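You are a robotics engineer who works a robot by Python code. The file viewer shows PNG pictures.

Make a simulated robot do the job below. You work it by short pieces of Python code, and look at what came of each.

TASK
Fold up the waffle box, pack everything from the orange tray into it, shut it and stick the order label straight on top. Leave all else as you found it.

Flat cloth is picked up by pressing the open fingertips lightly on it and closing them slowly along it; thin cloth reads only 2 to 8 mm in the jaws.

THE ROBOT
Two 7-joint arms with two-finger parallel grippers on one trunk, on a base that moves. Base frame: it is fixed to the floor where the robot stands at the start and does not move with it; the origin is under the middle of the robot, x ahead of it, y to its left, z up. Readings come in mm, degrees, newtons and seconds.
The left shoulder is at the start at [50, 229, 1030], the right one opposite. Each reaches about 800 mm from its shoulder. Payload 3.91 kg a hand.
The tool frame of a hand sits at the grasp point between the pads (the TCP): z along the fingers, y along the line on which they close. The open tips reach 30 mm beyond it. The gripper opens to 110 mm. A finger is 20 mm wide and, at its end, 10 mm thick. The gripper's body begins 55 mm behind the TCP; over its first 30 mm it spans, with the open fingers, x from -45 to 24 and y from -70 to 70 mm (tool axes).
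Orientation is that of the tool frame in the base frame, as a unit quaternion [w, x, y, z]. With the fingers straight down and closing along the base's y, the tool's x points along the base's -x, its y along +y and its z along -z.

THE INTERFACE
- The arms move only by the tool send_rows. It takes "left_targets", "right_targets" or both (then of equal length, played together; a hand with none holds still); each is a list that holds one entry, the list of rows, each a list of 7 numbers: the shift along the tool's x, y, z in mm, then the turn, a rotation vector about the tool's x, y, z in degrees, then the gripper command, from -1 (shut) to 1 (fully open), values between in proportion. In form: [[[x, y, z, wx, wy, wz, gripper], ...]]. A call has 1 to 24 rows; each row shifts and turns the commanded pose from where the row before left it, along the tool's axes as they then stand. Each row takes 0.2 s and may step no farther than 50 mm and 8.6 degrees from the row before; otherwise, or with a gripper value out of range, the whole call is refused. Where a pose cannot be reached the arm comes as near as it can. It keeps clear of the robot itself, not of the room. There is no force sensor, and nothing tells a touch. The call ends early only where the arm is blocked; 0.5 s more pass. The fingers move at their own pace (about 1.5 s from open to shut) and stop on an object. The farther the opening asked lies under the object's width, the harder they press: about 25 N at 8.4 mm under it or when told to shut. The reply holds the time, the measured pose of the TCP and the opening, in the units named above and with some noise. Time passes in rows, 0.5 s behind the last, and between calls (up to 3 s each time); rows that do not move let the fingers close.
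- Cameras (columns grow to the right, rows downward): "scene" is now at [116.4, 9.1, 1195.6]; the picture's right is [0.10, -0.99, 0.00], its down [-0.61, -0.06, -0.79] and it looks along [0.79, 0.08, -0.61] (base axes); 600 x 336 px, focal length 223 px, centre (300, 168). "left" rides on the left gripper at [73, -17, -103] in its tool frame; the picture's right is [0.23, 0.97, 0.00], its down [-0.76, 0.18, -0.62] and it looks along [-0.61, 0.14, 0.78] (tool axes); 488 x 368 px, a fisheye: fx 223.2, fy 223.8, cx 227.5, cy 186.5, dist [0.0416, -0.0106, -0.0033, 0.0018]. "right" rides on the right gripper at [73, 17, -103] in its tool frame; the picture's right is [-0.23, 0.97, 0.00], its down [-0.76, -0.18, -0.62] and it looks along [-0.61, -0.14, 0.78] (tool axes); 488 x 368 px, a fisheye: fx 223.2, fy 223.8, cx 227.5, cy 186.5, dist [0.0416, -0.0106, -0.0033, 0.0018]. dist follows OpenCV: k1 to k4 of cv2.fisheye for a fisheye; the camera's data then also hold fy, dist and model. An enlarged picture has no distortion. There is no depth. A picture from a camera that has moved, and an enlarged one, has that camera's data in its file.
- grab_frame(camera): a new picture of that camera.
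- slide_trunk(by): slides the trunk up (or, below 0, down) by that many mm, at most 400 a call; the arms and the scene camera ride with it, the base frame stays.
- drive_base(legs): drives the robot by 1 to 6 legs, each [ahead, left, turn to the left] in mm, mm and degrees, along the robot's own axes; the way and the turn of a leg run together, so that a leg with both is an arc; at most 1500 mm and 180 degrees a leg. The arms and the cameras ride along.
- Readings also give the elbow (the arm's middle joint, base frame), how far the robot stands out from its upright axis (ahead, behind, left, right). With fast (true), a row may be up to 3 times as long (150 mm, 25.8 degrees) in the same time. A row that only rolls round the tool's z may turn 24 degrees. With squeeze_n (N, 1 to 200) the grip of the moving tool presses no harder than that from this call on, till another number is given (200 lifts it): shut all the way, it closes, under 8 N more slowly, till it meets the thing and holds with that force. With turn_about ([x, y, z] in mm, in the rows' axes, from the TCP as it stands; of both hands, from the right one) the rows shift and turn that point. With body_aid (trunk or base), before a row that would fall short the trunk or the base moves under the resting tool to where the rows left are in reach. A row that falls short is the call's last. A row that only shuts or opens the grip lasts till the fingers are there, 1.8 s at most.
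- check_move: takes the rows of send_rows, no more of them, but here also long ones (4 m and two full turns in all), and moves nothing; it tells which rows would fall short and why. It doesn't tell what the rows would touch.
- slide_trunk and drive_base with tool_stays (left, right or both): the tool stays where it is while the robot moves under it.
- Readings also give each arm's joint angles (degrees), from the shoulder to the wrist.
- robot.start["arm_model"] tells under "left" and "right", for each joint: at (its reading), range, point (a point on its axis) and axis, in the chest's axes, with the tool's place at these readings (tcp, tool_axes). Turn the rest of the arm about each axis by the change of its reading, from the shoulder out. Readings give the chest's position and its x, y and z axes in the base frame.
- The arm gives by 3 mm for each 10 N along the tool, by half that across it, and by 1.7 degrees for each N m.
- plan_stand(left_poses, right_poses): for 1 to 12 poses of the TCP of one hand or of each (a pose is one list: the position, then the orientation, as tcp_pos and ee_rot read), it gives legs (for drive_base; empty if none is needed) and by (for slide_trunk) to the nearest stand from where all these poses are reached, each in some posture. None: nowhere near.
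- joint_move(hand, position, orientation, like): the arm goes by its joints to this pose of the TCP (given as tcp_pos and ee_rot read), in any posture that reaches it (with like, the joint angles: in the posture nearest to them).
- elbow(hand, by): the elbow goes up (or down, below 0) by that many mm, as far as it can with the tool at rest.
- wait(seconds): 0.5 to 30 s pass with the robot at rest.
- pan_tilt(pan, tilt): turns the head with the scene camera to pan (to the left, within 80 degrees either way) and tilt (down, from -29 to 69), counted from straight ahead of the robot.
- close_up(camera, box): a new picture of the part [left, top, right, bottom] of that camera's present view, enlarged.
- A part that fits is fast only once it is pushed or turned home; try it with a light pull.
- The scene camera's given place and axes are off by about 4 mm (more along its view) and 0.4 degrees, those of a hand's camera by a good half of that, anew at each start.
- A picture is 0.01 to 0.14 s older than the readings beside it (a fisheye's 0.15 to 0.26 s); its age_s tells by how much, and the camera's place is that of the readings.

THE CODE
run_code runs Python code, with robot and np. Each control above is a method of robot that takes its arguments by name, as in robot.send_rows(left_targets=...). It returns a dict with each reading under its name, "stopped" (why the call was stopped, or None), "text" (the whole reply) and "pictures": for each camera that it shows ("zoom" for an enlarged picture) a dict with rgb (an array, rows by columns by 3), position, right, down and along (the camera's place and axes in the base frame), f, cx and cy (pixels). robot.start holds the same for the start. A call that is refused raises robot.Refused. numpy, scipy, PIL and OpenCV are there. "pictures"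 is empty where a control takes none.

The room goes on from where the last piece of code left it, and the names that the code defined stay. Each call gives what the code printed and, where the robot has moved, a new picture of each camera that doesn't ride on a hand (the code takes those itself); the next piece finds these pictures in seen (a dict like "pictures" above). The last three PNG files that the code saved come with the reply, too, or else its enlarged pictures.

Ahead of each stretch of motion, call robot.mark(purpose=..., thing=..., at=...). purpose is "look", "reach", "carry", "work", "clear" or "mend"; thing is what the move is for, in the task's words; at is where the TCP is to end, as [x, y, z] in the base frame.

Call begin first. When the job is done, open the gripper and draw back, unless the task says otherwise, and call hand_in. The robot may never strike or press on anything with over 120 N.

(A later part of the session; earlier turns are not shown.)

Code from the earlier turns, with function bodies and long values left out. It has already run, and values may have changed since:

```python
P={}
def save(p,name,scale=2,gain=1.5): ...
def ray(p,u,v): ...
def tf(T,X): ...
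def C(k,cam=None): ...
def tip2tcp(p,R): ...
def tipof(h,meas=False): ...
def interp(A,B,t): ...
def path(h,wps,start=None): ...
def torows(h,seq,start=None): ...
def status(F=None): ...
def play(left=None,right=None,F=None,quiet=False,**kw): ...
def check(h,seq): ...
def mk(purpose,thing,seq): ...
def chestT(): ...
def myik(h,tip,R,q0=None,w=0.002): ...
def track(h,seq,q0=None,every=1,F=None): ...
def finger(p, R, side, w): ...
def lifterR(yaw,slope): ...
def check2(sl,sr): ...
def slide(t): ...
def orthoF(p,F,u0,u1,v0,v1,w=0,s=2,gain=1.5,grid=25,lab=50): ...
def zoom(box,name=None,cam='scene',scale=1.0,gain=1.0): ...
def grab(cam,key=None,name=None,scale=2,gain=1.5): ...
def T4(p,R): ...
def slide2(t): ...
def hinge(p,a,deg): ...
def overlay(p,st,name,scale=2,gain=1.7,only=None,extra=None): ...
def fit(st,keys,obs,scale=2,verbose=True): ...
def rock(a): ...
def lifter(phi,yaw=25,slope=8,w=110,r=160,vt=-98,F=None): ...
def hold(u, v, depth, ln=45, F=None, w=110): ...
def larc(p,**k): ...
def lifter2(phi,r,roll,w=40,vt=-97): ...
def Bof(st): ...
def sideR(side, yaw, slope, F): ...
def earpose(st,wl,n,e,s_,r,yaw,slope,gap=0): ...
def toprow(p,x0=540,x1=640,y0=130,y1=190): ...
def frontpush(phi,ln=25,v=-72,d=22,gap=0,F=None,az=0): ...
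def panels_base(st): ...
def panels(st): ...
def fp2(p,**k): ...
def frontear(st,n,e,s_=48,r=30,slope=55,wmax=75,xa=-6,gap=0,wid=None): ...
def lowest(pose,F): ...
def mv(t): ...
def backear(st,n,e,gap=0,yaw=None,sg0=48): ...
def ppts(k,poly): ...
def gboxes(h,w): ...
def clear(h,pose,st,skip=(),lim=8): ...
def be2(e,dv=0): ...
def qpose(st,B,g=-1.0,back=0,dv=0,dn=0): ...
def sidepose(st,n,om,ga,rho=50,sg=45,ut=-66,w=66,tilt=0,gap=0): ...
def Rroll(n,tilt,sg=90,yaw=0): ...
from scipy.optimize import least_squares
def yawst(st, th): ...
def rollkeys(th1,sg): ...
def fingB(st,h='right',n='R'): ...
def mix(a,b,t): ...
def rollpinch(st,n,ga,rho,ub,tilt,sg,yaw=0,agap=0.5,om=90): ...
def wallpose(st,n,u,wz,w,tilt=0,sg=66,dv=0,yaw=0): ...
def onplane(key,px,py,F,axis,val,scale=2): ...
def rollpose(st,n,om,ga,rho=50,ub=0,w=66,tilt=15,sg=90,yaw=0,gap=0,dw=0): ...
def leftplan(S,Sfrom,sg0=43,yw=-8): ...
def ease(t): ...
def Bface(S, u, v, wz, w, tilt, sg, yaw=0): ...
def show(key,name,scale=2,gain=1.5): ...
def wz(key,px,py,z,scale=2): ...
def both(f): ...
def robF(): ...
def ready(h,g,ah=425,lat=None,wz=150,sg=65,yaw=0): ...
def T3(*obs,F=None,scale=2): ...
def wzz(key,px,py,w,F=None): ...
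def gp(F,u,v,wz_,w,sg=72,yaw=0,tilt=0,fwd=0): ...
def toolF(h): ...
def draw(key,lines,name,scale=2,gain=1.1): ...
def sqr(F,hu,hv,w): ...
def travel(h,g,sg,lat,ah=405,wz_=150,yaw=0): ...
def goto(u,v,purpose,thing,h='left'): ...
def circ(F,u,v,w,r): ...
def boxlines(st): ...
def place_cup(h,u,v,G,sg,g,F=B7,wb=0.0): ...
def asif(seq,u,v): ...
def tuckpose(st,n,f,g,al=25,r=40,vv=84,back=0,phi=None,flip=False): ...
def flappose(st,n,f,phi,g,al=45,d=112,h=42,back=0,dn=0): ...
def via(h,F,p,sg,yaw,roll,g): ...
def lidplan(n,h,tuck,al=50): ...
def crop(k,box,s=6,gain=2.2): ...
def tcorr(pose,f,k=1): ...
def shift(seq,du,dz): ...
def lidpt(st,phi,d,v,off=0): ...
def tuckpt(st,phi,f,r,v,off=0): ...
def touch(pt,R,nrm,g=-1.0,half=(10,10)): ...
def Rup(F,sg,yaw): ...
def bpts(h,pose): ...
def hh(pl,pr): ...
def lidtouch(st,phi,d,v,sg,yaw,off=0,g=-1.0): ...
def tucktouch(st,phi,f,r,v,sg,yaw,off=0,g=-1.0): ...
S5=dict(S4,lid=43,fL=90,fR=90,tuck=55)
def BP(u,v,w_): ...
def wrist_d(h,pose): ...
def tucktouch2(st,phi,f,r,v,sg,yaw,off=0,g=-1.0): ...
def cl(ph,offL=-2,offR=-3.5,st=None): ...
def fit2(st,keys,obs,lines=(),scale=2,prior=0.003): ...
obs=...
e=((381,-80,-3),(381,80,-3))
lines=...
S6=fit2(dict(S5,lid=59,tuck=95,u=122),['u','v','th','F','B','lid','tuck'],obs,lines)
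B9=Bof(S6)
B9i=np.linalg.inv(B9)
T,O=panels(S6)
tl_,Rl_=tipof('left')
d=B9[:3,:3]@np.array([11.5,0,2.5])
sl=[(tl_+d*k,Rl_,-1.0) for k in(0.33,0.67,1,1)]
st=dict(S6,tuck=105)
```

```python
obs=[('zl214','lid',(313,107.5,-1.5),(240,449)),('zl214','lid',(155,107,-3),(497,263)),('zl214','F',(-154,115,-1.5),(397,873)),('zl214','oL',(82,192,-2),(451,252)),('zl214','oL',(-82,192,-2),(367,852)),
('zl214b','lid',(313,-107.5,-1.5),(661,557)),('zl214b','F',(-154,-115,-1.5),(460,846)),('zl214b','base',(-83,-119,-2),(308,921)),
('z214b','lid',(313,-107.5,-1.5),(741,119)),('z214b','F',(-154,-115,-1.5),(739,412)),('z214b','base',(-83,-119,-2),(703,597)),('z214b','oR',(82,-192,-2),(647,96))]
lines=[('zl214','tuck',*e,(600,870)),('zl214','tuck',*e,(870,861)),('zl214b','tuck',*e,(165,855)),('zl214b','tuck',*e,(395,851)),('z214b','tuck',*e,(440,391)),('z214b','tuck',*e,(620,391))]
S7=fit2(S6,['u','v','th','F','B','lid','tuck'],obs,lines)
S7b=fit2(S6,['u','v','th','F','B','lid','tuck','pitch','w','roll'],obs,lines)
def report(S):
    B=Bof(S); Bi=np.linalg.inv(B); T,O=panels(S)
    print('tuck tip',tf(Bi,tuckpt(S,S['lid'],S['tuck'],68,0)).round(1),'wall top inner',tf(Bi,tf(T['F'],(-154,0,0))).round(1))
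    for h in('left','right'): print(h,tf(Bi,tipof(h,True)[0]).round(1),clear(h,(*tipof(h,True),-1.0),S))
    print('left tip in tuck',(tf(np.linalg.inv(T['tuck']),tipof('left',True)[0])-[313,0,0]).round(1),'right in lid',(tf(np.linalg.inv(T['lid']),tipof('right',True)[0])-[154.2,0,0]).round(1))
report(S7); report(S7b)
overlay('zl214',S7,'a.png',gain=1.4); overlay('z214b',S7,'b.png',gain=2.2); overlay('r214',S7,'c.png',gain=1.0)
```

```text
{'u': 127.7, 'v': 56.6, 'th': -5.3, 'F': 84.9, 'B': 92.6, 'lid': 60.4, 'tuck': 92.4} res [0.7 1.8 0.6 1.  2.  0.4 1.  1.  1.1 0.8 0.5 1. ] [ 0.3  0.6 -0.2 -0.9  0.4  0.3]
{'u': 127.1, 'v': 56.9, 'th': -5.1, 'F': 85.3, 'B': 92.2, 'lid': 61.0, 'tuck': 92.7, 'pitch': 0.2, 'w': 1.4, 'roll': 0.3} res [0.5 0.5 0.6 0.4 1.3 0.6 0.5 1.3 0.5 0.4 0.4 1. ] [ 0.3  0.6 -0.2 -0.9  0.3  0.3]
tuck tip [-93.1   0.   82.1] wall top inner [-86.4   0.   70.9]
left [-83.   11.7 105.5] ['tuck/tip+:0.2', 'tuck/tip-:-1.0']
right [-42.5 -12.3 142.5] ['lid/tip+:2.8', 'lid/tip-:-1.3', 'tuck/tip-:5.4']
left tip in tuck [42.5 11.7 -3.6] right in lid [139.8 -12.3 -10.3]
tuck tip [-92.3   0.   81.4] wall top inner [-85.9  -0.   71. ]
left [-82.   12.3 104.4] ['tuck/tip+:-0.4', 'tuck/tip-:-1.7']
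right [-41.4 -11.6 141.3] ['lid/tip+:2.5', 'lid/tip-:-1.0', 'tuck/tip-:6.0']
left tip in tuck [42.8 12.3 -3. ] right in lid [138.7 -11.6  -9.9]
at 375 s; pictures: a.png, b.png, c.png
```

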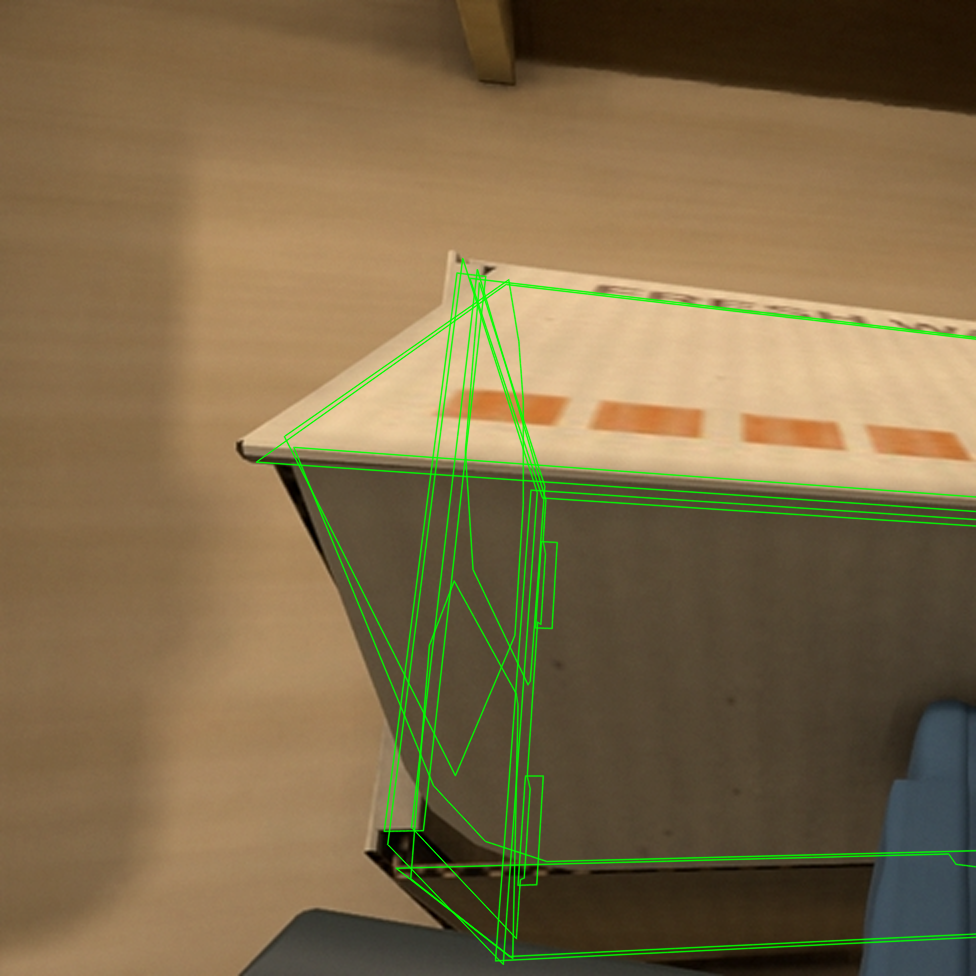

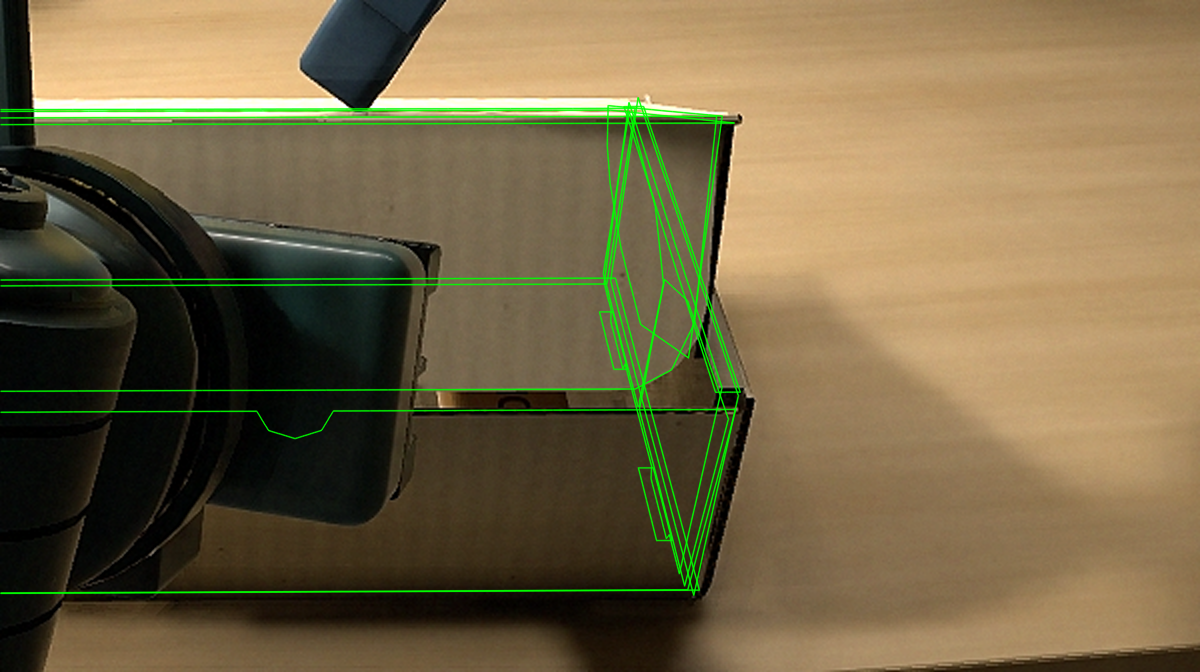

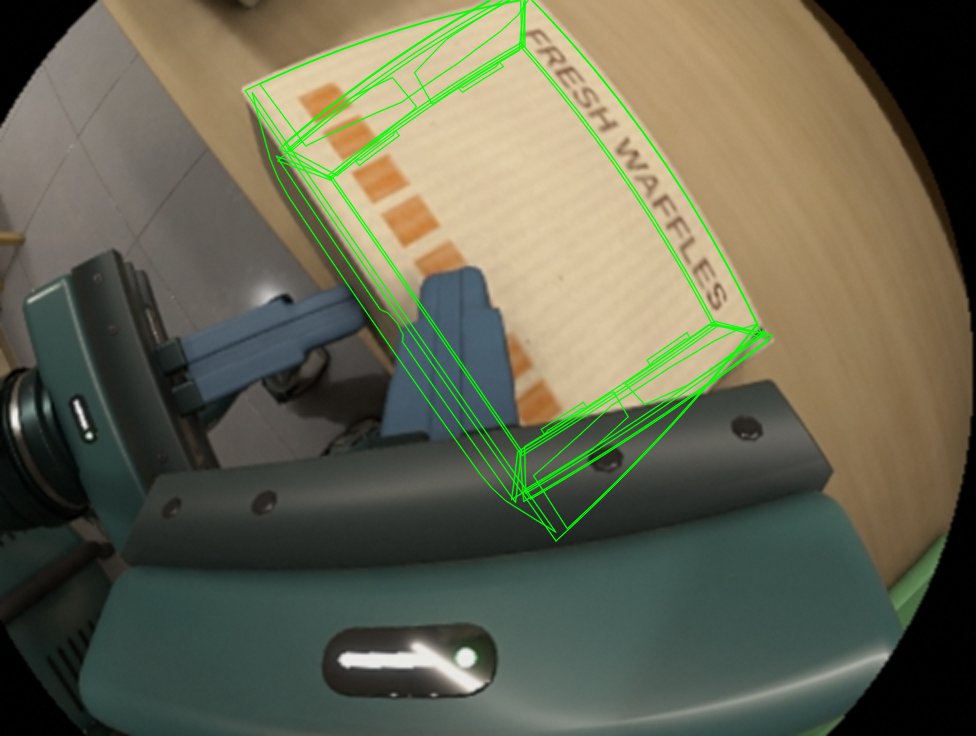

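```python
S7m={k:(S7[k]+S7b[k])/2 if k in('u','v','th','F','B','lid','tuck') else S7[k] for k in S7}
def contact(h,S,pn):
    T=panels(S)[0][pn]; p,R=tipof(h,True); n=-T[:3,2]
    cs=np.array([[a,b,0] for a in(-8,8) for b in(-8,8)])@R.T
    k=np.argsort(cs@n); c=p+cs[k[0]]
    return tf(np.linalg.inv(T),c)
cL=contact('left',S7m,'tuck'); cR=contact('right',S7m,'lid'); print(cL-[313,0,0],cR-[154.2,0,0])
baseL=tipof('left'); baseR=tipof('right'); T0=panels(S7m)[0]
def follow(ph,f):
    T=panels(dict(S7m,lid=ph,tuck=f))[0]
    return (baseL[0]+tf(T['tuck'],cL)-tf(T0['tuck'],cL),baseL[1],-1.0),(baseR[0]+tf(T['lid'],cR)-tf(T0['lid'],cR),baseR[1],-1.0)
B10=Bof(S7m); B10i=np.linalg.inv(B10)
for ph,f in((S7m['lid'],S7m['tuck']),(60.7,99),(60.7,106),(64,107),(67,107),(69,106)):
    a,b=follow(ph,f); st=dict(S7m,lid=ph,tuck=f)
    print(ph,f,tf(B10i,a[0]).round(1),tf(B10i,b[0]).round(1),'tip',tf(B10i,tuckpt(S7m,ph,f,68,0)).round(),clear('left',a,st),hh(a,b))
sl=[follow(60.7,f)[0] for f in(97,101.5,106,106)]
ok=play(sl,None,F=B10)
grab('right','r215')
P['zl215']=zoom([60,30,230,200],None,'left'); P['zl215b']=zoom([230,30,400,200],None,'left'); P['z215b']=zoom([300,100,380,190],None,'scene')
st=dict(S7m,tuck=106)
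overlay('zl215',st,'a.png',gain=1.5); overlay('zl215b',st,'b.png',gain=1.6); overlay('z215b',st,'c.png',gain=2.2)
```

```text
[33.5  18.58 -1.5 ] [147.   -15.59  -2.48]
60.7 92.55000000000001 [-82.4  11.1 108.1] [-44.3 -11.7 141. ] tip [-93.   0.  82.] ['tuck/tip+:1.2', 'tuck/tip-:-0.5'] 34.2
60.7 99 [-78.9  11.1 106.8] [-44.3 -11.7 141. ] tip [-86.   0.  79.] ['tuck/tip+:0.8', 'tuck/tip-:-0.9'] 32.7
60.7 106 [-74.9  11.1 105.8] [-44.3 -11.7 141. ] tip [-78.   0.  77.] ['tuck/tip+:0.5', 'tuck/tip-:-1.3'] 31.2
64 107 [-76.3  11.1  97.1] [-48.  -11.7 133.3] tip [-76.   0.  67.] ['tuck/tip+:0.2', 'tuck/tip-:-1.5'] 30.9
67 107 [-77.7  11.1  89.2] [-50.9 -11.7 126.2] tip [-76.   0.  59.] ['tuck/tip+:0.1', 'tuck/tip-:-1.7'] 30.8
69 106 [-79.   11.1  84. ] [-52.7 -11.7 121.4] tip [-77.   0.  54.] ['F/tip+:3.9', 'F/tip-:4.3', 'tuck/tip+:0.1', 'tuck/tip-:-1.8'] 30.9
left tip [-75.9  12.4 103.7] meas-cmd [-1.   1.4 -2.1] rot [ 0.2  0.9 -0.1] w 0.0 q [ 110   23 -101  128 -140   79  100] elb [ 374   -8 1128]
right tip [-42.  -12.6 142.6] meas-cmd [ 2.3 -0.9  1.6] rot [ 0.5 -0.5  0.1] w 0.1 q [ 121   33 -104   94  -62   63   -5] elb [ 364 -723 1172]
at 376 s; pictures: scene, a.png, b.png, c.png
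```

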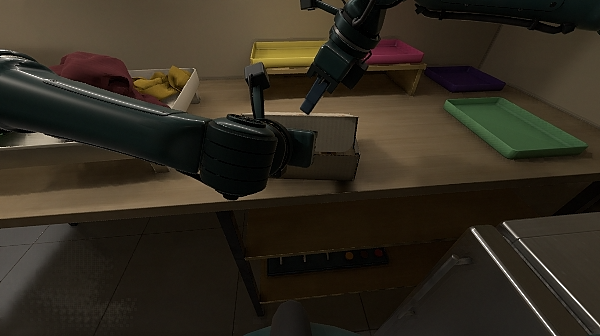

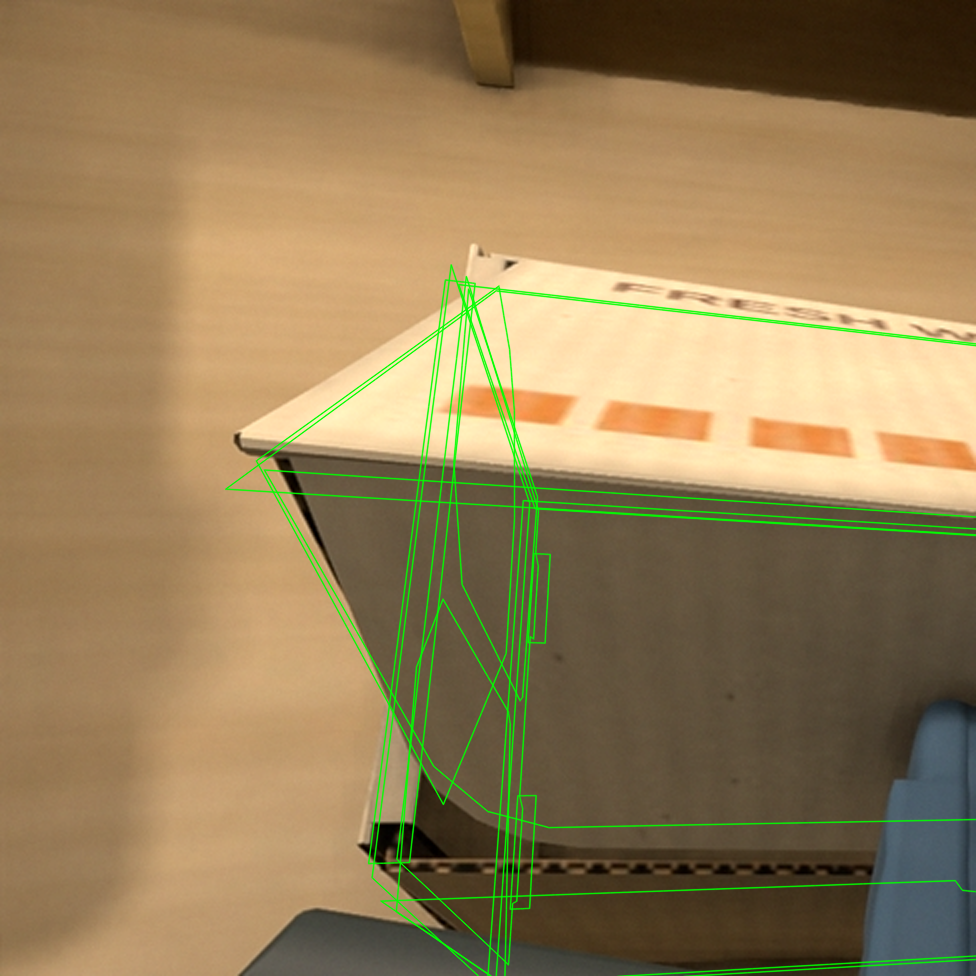

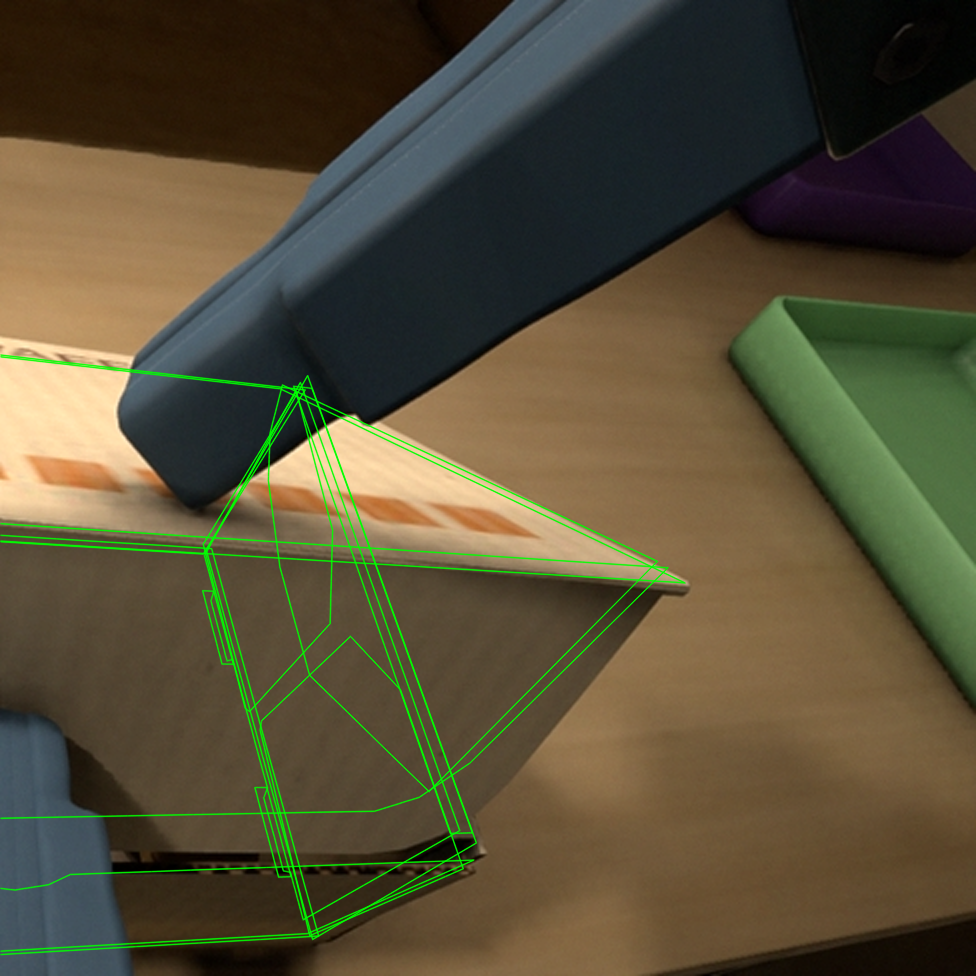

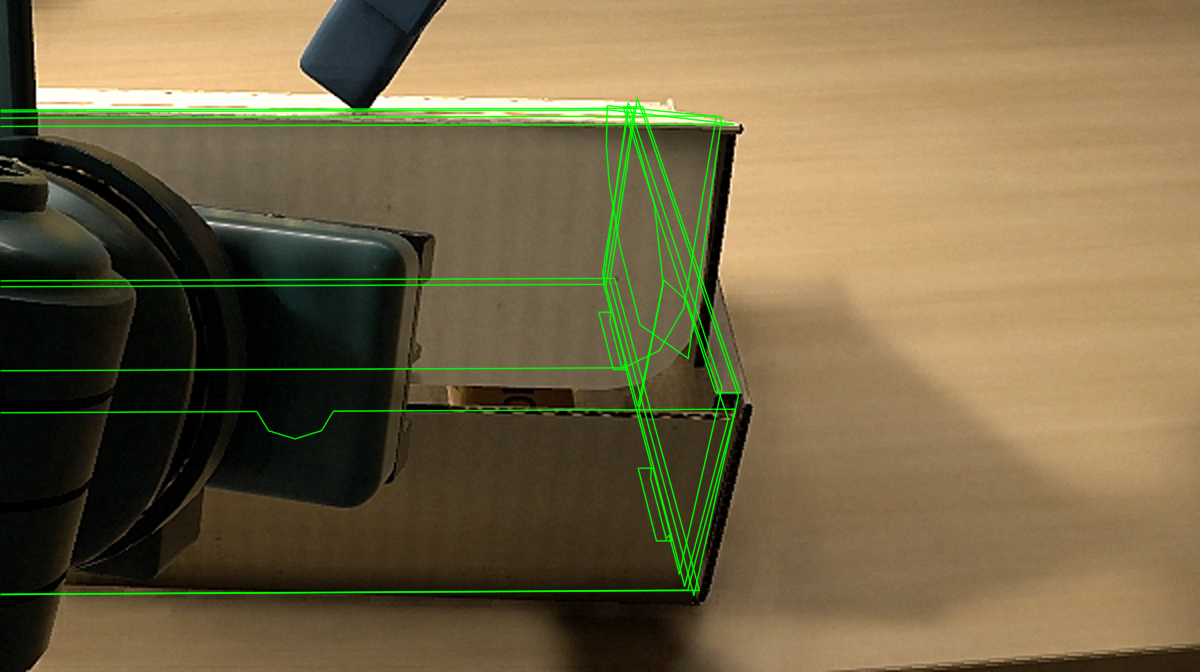

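```python
obs=[('zl215','lid',(313,107.5,-1.5),(237,441)),('zl215','lid',(155,107,-3),(519,258)),('zl215','F',(-154,115,-1.5),(392,863)),('zl215','oL',(82,192,-2),(473,245)),('zl215','oL',(-82,192,-2),(361,845)),
('zl215b','lid',(313,-107.5,-1.5),(686,588)),('zl215b','F',(-154,-115,-1.5),(472,871)),('zl215b','base',(-83,-119,-2),(327,940)),
('z215b','lid',(313,-107.5,-1.5),(741,129)),('z215b','F',(-154,-115,-1.5),(736,418)),('z215b','base',(-83,-119,-2),(700,603)),('z215b','oR',(82,-192,-2),(670,100))]
lines=[('zl215','tuck',*e,(600,848)),('zl215','tuck',*e,(870,850)),('zl215b','tuck',*e,(165,851)),('zl215b','tuck',*e,(395,852)),('z215b','tuck',*e,(450,385)),('z215b','tuck',*e,(610,389))]
S8=fit2(S7m,['u','v','th','F','B','lid','tuck'],obs,lines)
S8b=fit2(S7m,['u','v','th','F','B','lid','tuck','pitch','w','roll'],obs,lines)
report(S8); report(S8b)
save(P['zl215'],'a.png',2,1.7); overlay('z215b',S8,'b.png',gain=2.2); overlay('r215',S8,'c.png',gain=1.0)
```

```text
{'u': 130.2, 'v': 53.0, 'th': -7.4, 'F': 85.4, 'B': 92.1, 'lid': 61.7, 'tuck': 98.6} res [0.7 1.  1.  0.4 1.5 0.7 0.9 3.  0.6 0.8 1.  2.2] [-0.1 -0.  -0.2 -0.   0.6  0.3]
{'u': 130.4, 'v': 52.9, 'th': -7.4, 'F': 85.8, 'B': 91.9, 'lid': 61.8, 'tuck': 98.6, 'pitch': 0.4, 'w': 0.1, 'roll': -0.1} res [0.6 1.  1.  0.3 1.3 0.9 0.8 3.  0.7 0.7 1.  2.1] [-0.1 -0.  -0.2 -0.   0.5  0.3]
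tuck tip [-85.7   0.   77. ] wall top inner [-85.7   0.   71. ]
left [-79.6  12.9 103.7] ['tuck/tip+:0.7', 'tuck/tip-:-0.4']
right [-44.7 -10.8 142.6] ['lid/tip+:2.9', 'lid/tip-:-0.5', 'tuck/tip-:4.3']
left tip in tuck [40.7 12.9 -5.2] right in lid [142.3 -10.8 -11. ]
tuck tip [-85.5  -0.   77.3] wall top inner [-85.2  -0.   71. ]
left [-79.1  12.8 104.2] ['tuck/tip+:0.4', 'tuck/tip-:-0.7']
right [-44.  -11.  142.8] ['lid/tip+:3.2', 'lid/tip-:-0.5', 'tuck/tip-:4.6']
left tip in tuck [40.5 12.8 -5.1] right in lid [141.9 -11.  -11.1]
at 376 s; pictures: a.png, b.png, c.png
```

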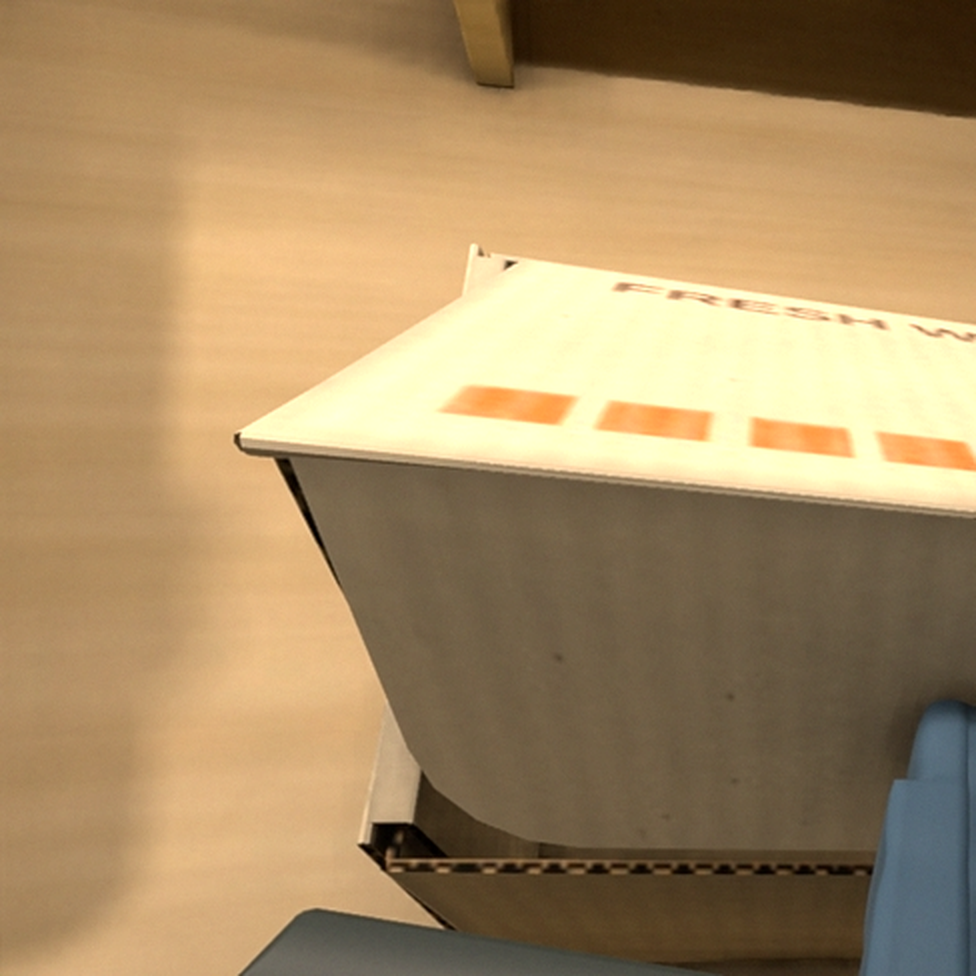

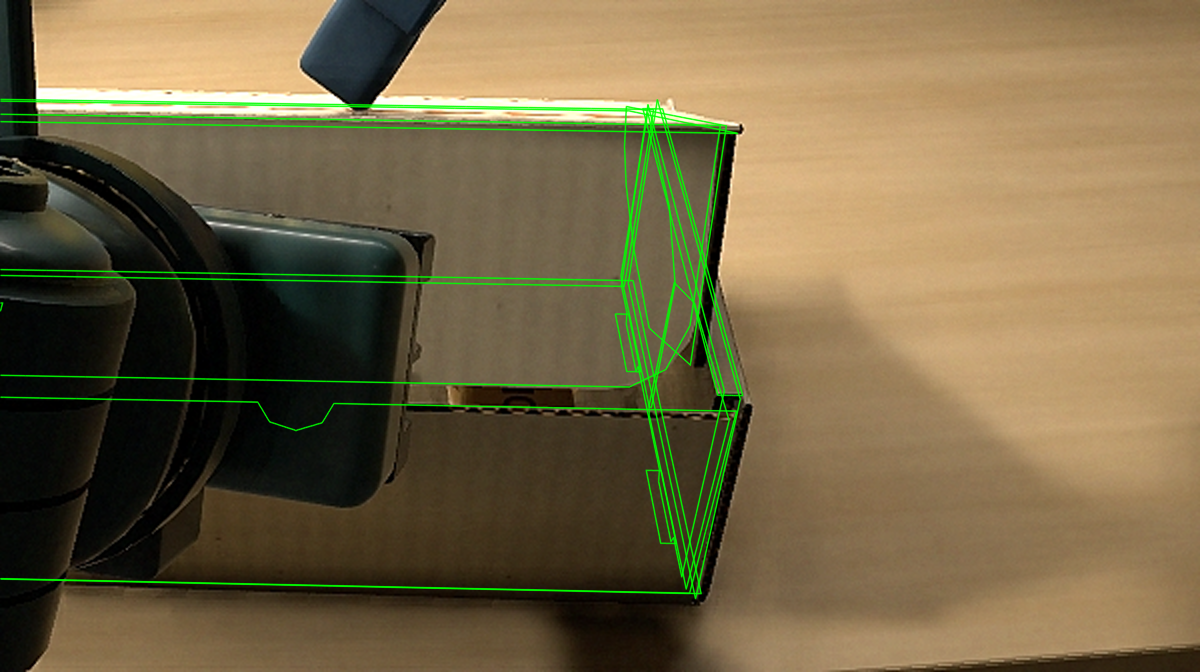

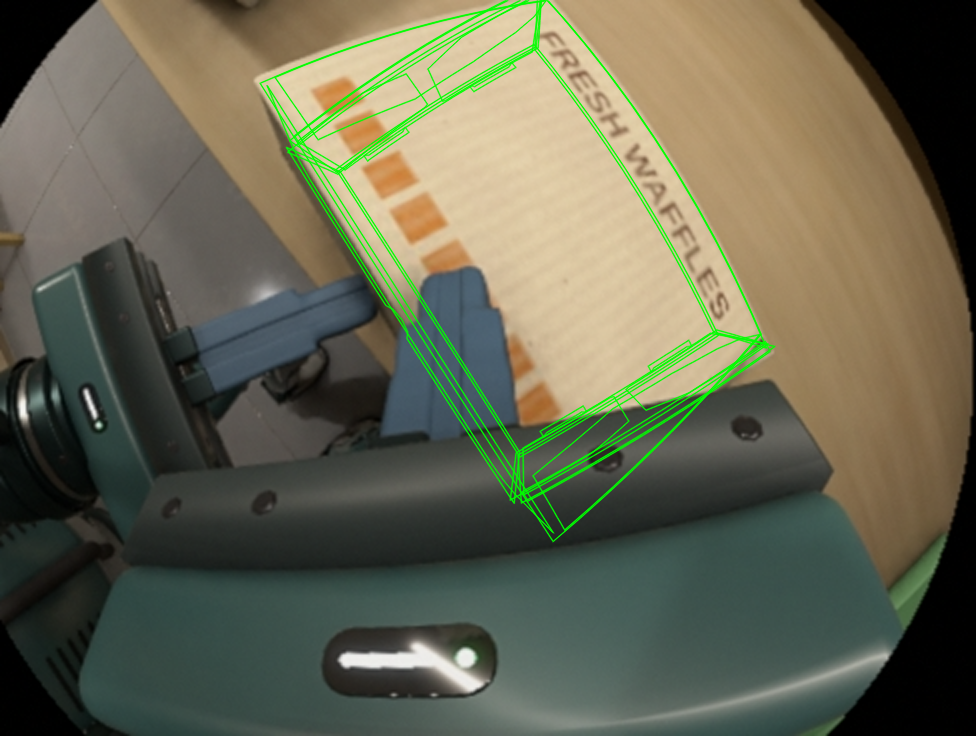

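```python
B11=Bof(S8); B11i=np.linalg.inv(B11)
tl_,Rl_=tipof('left')
d=B11[:3,:3]@np.array([5.5,-3.5,-1.0])
sl=[(tl_+d*k,Rl_,-1.0) for k in(0.5,1,1)]
ok=play(sl,None,F=B11)
grab('right','r216')
P['zl216']=zoom([60,30,230,200],None,'left'); P['zl216b']=zoom([230,30,400,200],None,'left'); P['z216b']=zoom([300,100,380,190],None,'scene')
save(P['zl216'],'a.png',2,1.7); save(P['zl216b'],'b.png',2,1.7); save(P['z216b'],'c.png',2,2.2)
```

```text
left tip [-74.7   9.9 102.3] meas-cmd [-1.7  1.9 -2.5] rot [-0.2  0.6  0.4] w 0.0 q [ 109   23 -101  127 -141   79  100] elb [ 378  -14 1127]
right tip [-44.2 -11.3 142. ] meas-cmd [ 2.9 -1.3  1. ] rot [ 0.4 -0.6  0.1] w 0.1 q [ 121   33 -104   94  -62   63   -5] elb [ 364 -723 1172]
at 376 s; pictures: scene, a.png, b.png, c.png
```

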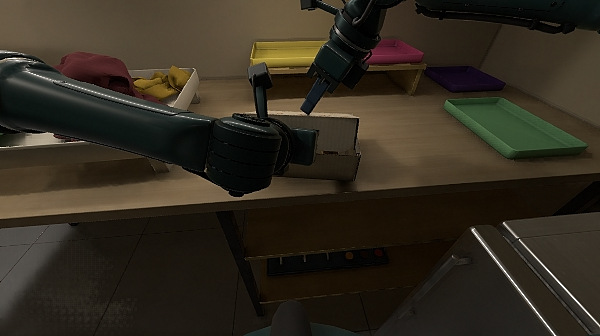

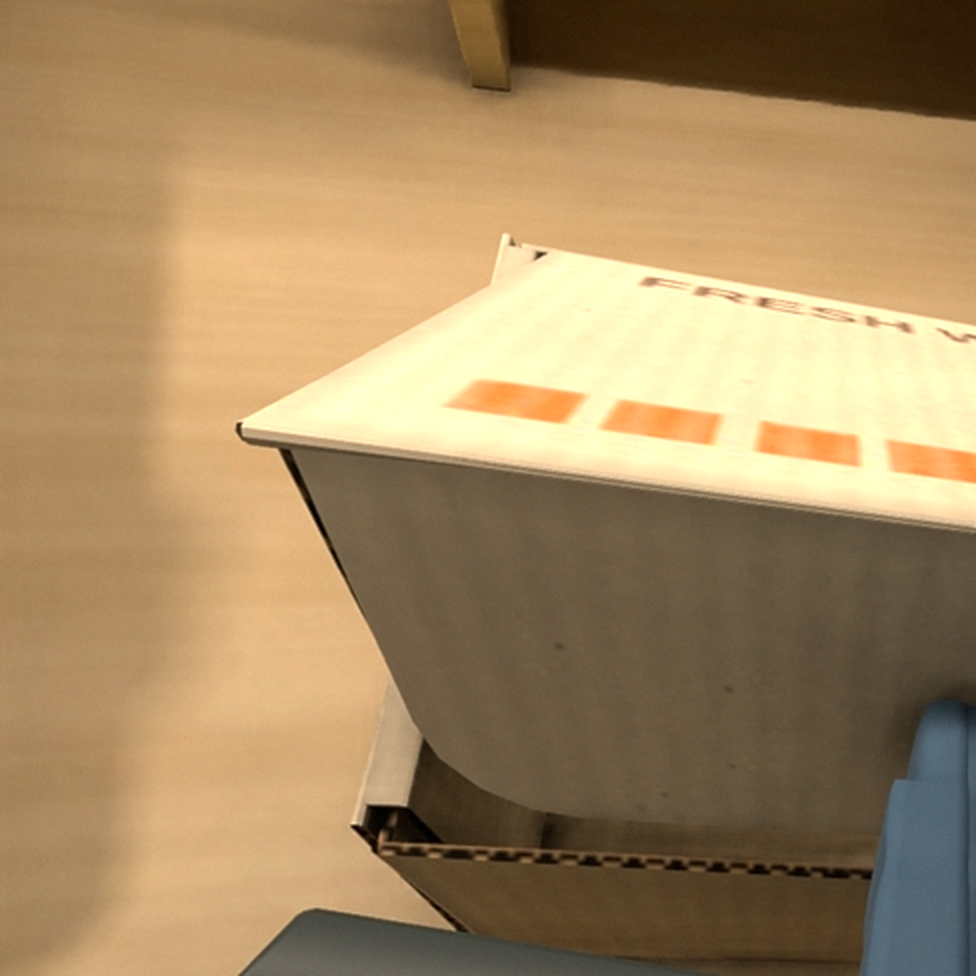

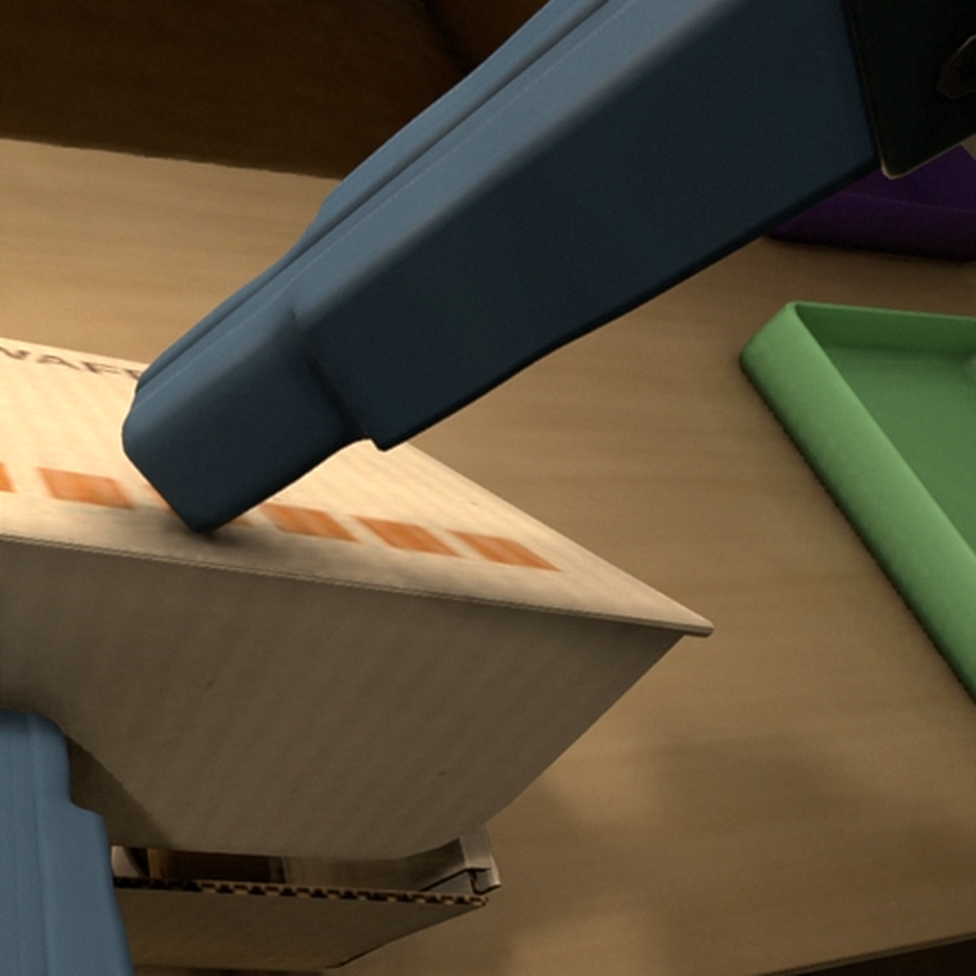

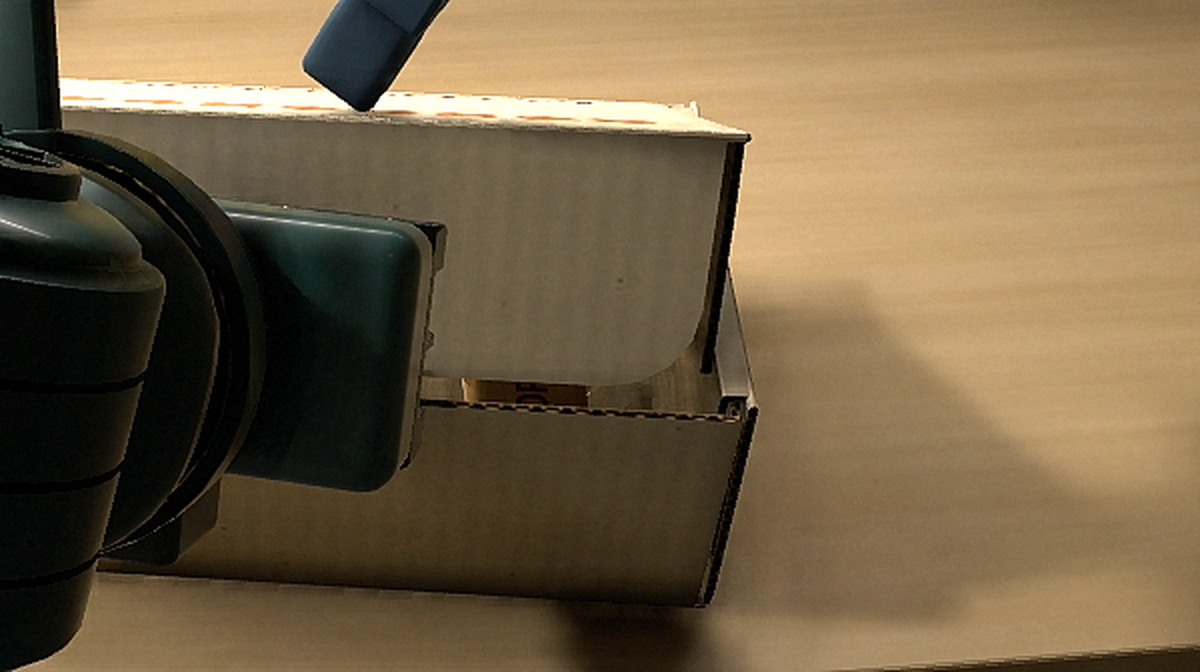

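```python
obs=[('zl216','lid',(313,107.5,-1.5),(239,431)),('zl216','lid',(155,107,-3),(550,250)),('zl216','F',(-154,115,-1.5),(382,848)),('zl216','oL',(82,192,-2),(506,235)),('zl216','oL',(-82,192,-2),(353,824)),
('zl216b','lid',(313,-107.5,-1.5),(710,629)),('zl216b','F',(-154,-115,-1.5),(484,901)),('zl216b','base',(-83,-119,-2),(338,967)),
('z216b','lid',(313,-107.5,-1.5),(749,138)),('z216b','F',(-154,-115,-1.5),(742,420)),('z216b','base',(-83,-119,-2),(706,606)),('z216b','oR',(82,-192,-2),(694,103))]
lines=[('zl216','tuck',*e,(600,818)),('zl216','tuck',*e,(870,830)),('zl216b','tuck',*e,(165,848)),('zl216b','tuck',*e,(380,859)),('z216b','tuck',*e,(460,378)),('z216b','tuck',*e,(600,386))]
S9=fit2(S8,['u','v','th','F','B','lid','tuck'],obs,lines)
S9b=fit2(S8,['u','v','th','F','B','lid','tuck','pitch','w','roll'],obs,lines)
report(S9); report(S9b)
S7m=S9; cL=contact('left',S9,'tuck'); cR=contact('right',S9,'lid'); print(cL-[313,0,0],cR-[154.2,0,0])
baseL=tipof('left'); baseR=tipof('right'); T0=panels(S9)[0]
B12=Bof(S9); B12i=np.linalg.inv(B12)
dL=tipof('left',True)[0]-baseL[0]
for ph in(S9['lid'],64,66,67,68,69):
    f=S9['tuck']; a,b=follow(ph,f); st=dict(S9,lid=ph,tuck=f)
    print(ph,f,tf(B12i,a[0]).round(1),tf(B12i,b[0]).round(1),'tip',tf(B12i,tuckpt(S9,ph,f,68,0)).round(),clear('left',(a[0]+dL,a[1],-1),st),hh(a,b))
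```

```text
{'u': 133.3, 'v': 47.9, 'th': -9.8, 'F': 85.3, 'B': 92.5, 'lid': 61.7, 'tuck': 104.7} res [1.8 2.1 0.9 1.5 2.1 0.7 0.3 4.7 0.8 0.7 0.5 2.1] [-0.2  0.6 -0.2  0.2 -0.1 -0.6]
{'u': 132.2, 'v': 48.3, 'th': -9.8, 'F': 85.5, 'B': 91.8, 'lid': 62.9, 'tuck': 104.7, 'pitch': -0.0, 'w': 1.8, 'roll': 0.1} res [1.4 1.1 0.7 0.3 1.2 1.1 1.  4.1 0.7 1.3 0.9 2.3] [-0.2  0.6 -0.2  0.2 -0.2 -0.7]
tuck tip [-79.3  -0.   73.9] wall top inner [-85.9   0.   71. ]
left [-79.   11.3 102.3] ['tuck/tip+:2.3', 'tuck/tip-:1.3']
right [-47.6  -8.6 142. ] ['lid/tip+:1.9', 'lid/tip-:0.7', 'tuck/tip-:2.8']
left tip in tuck [40.1 11.3 -8.2] right in lid [144.1  -8.6 -10.4]
tuck tip [-78.4   0.   72.6] wall top inner [-85.6   0.   71. ]
left [-77.8  11.2 100.5] ['tuck/tip+:1.7', 'tuck/tip-:0.7']
right [-46.5  -8.6 140.2] ['lid/tip+:1.7', 'lid/tip-:0.0', 'tuck/tip-:3.5']
left tip in tuck [40.5 11.2 -7.5] right in lid [143.   -8.6 -10.1]
[32.28 18.66 -4.62] [151.21 -12.68  -2.64]
61.7 104.7 [-77.2   9.5 104.8] [-50.5  -7.5 141. ] tip [-79.  -0.  74.] ['tuck/tip+:2.4', 'tuck/tip-:1.3'] 27.8
64 104.7 [-78.6   9.5  98.6] [-53.1  -7.5 135.5] tip [-79.  -0.  68.] ['tuck/tip+:2.3', 'tuck/tip-:1.2'] 27.9
66 104.7 [-79.6   9.5  93.2] [-55.2  -7.5 130.6] tip [-79.   0.  62.] ['tuck/tip+:2.2', 'tuck/tip-:1.2'] 28.0
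67 104.7 [-80.1   9.5  90.5] [-56.1  -7.5 128.2] tip [-79.   0.  59.] ['F/tip+:6.9', 'F/tip-:6.9', 'tuck/tip+:2.2', 'tuck/tip-:1.1'] 28.0
68 104.7 [-80.5   9.5  87.8] [-57.   -7.5 125.7] tip [-79.  -0.  57.] ['F/tip+:4.2', 'F/tip-:4.2', 'tuck/tip+:2.2', 'tuck/tip-:1.1'] 28.1
69 104.7 [-80.8   9.5  85.1] [-57.9  -7.5 123.2] tip [-78.   0.  54.] ['F/tip+:1.4', 'F/tip-:1.4', 'tuck/tip+:2.1', 'tuck/tip-:1.1'] 28.1
at 376 s; pictures: none, as the robot has not moved
```

```python
A=[follow(ph,S9['tuck']) for ph in(63.5,65.3,67.2)]
sl=[a[0] for a in A]; sr=[a[1] for a in A]
if check2(sl,sr):
    mk('work','waffle box lid and tuck',sl)
    ok=play(sl+[sl[-1]],sr+[sr[-1]],F=B12)
    grab('right','r217')
    P['zl217']=zoom([60,30,230,200],None,'left'); P['zl217b']=zoom([230,30,400,200],None,'left'); P['z217b']=zoom([300,100,380,190],None,'scene')
    save(P['zl217'],'a.png',2,1.7); save(P['zl217b'],'b.png',2,1.7); save(P['z217b'],'c.png',2,2.2)
```

```text
every row is in reach
left tip [-81.   11.3  87.4] meas-cmd [-0.8  1.9 -2.6] rot [-0.3  0.5  0.3] w 0.0 q [ 108   22 -103  128 -144   80  101] elb [ 378  -15 1117]
right tip [-55.   -8.4 130.1] meas-cmd [ 1.3 -1.   2.5] rot [ 0.3 -0.5  0.1] w 0.1 q [ 121   33 -105   97  -63   62   -3] elb [ 362 -729 1168]
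at 377 s; pictures: scene, a.png, b.png, c.png
```

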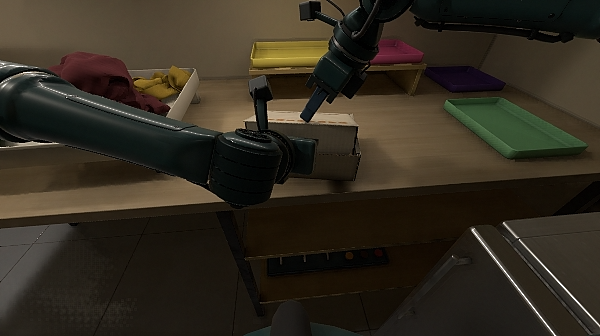

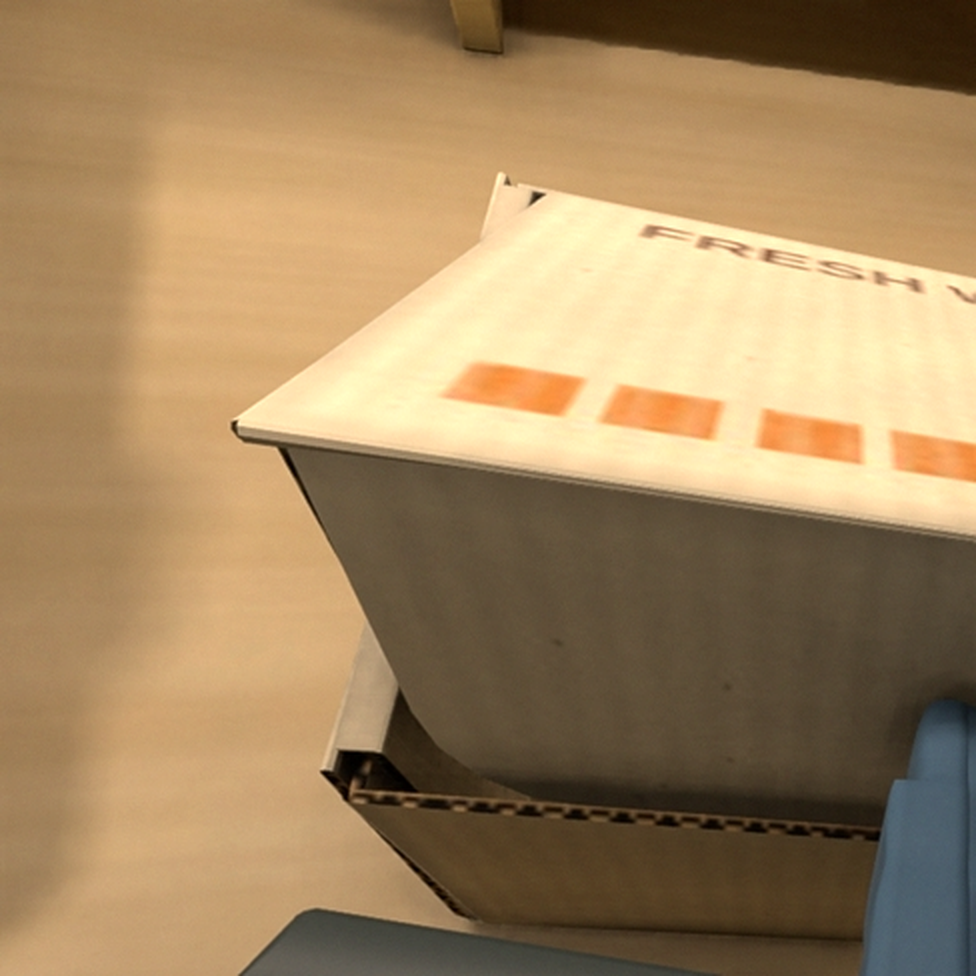

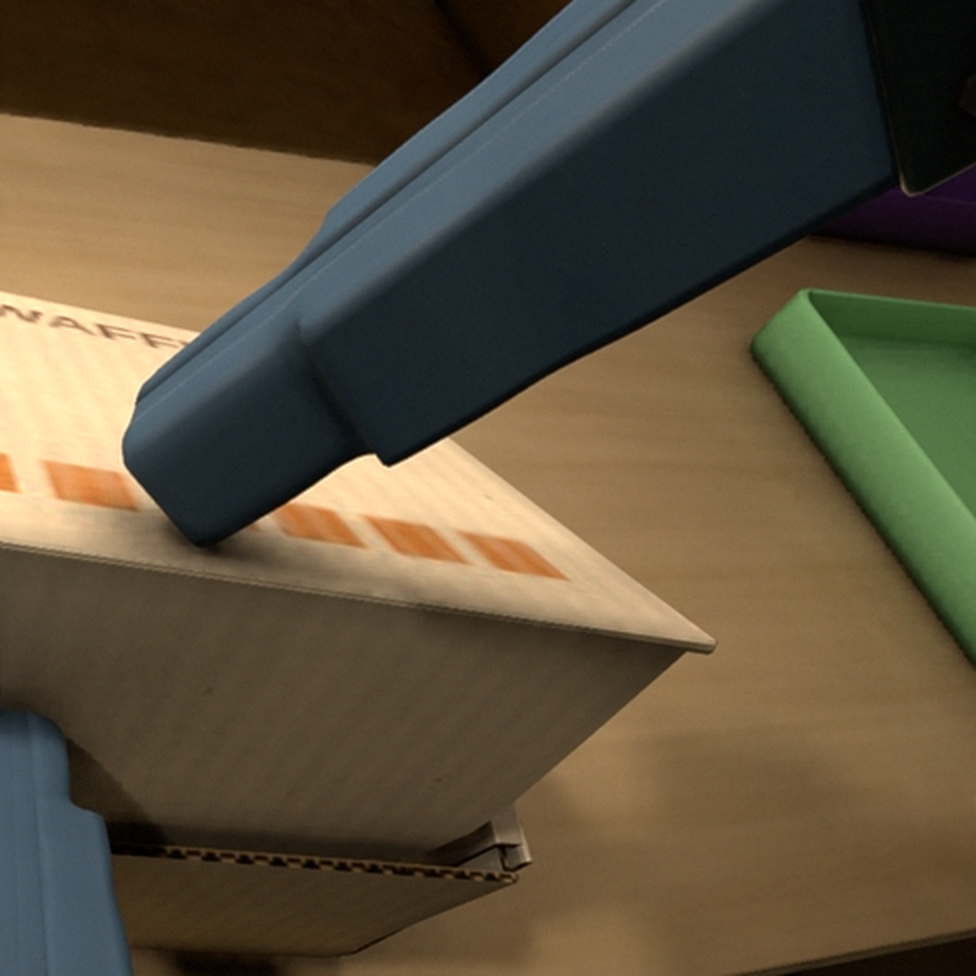

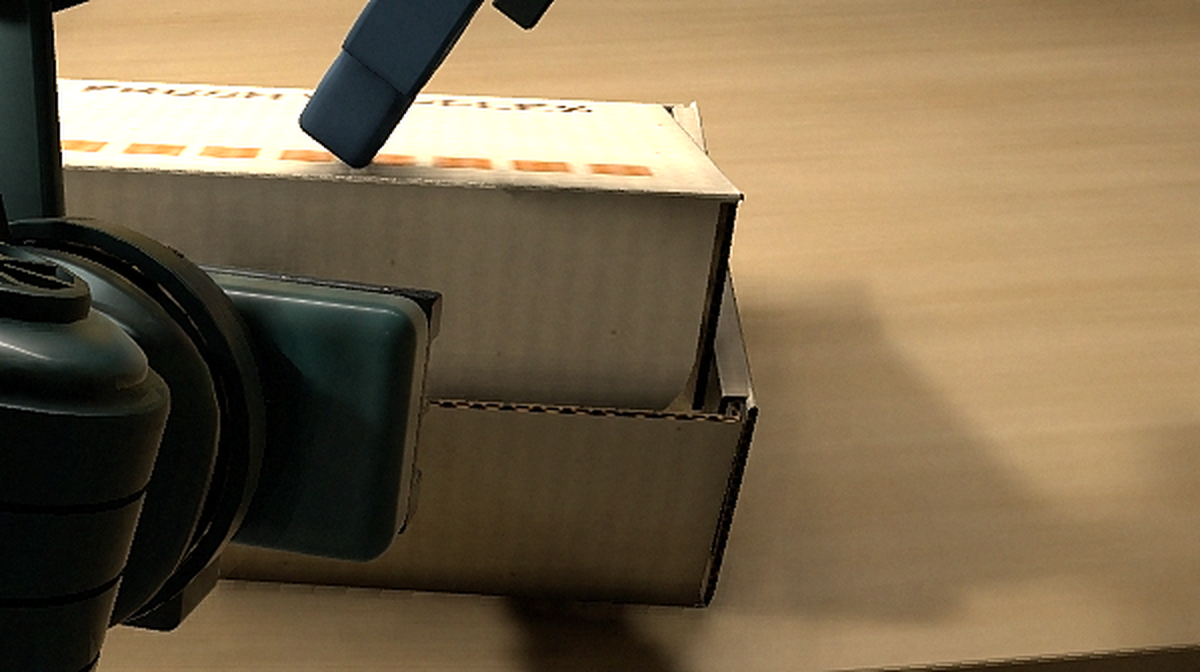

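```python
tl_,Rl_=tipof('left')
sl=[(tl_+B12[:3,:3]@np.array(d),Rl_,-1.0) for d in([-5,0,0.5],[-12,1,2],[-26,4,8],[-42,9,17],[-55,14,25],[-55,14,25])]
sr=[follow(ph,100)[1] for ph in(67.2,67.5,69,72,75,78)]
if check2(sl,sr):
    mk('work','waffle box lid',[follow(88,90)[1]])
    ok=play(sl,sr,F=B12)
    grab('right','r218'); grab('left','l218')
    P['z218']=zoom([225,90,385,200],None,'scene')
    save(P['l218'],'a.png',2,1.5); save(P['r218'],'b.png',2,1.0); save(P['z218'],'c.png',2,2.0)
```

```text
every row is in reach
left tip [-134.2   23.1  113.2] meas-cmd [ 1.  -0.4 -1.8] rot [-0.3  0.4  0. ] w 0.0 q [ 113   25  -99  138 -137   86  105] elb [ 367   -4 1143]
right tip [-63.2  -7.4 100.4] meas-cmd [0.6 0.1 0.2] rot [ 0.6 -0.2  0.1] w 0.1 q [ 120   34 -108  101  -65   57   -1] elb [ 364 -734 1162]
at 379 s; pictures: scene, a.png, b.png, c.png
```

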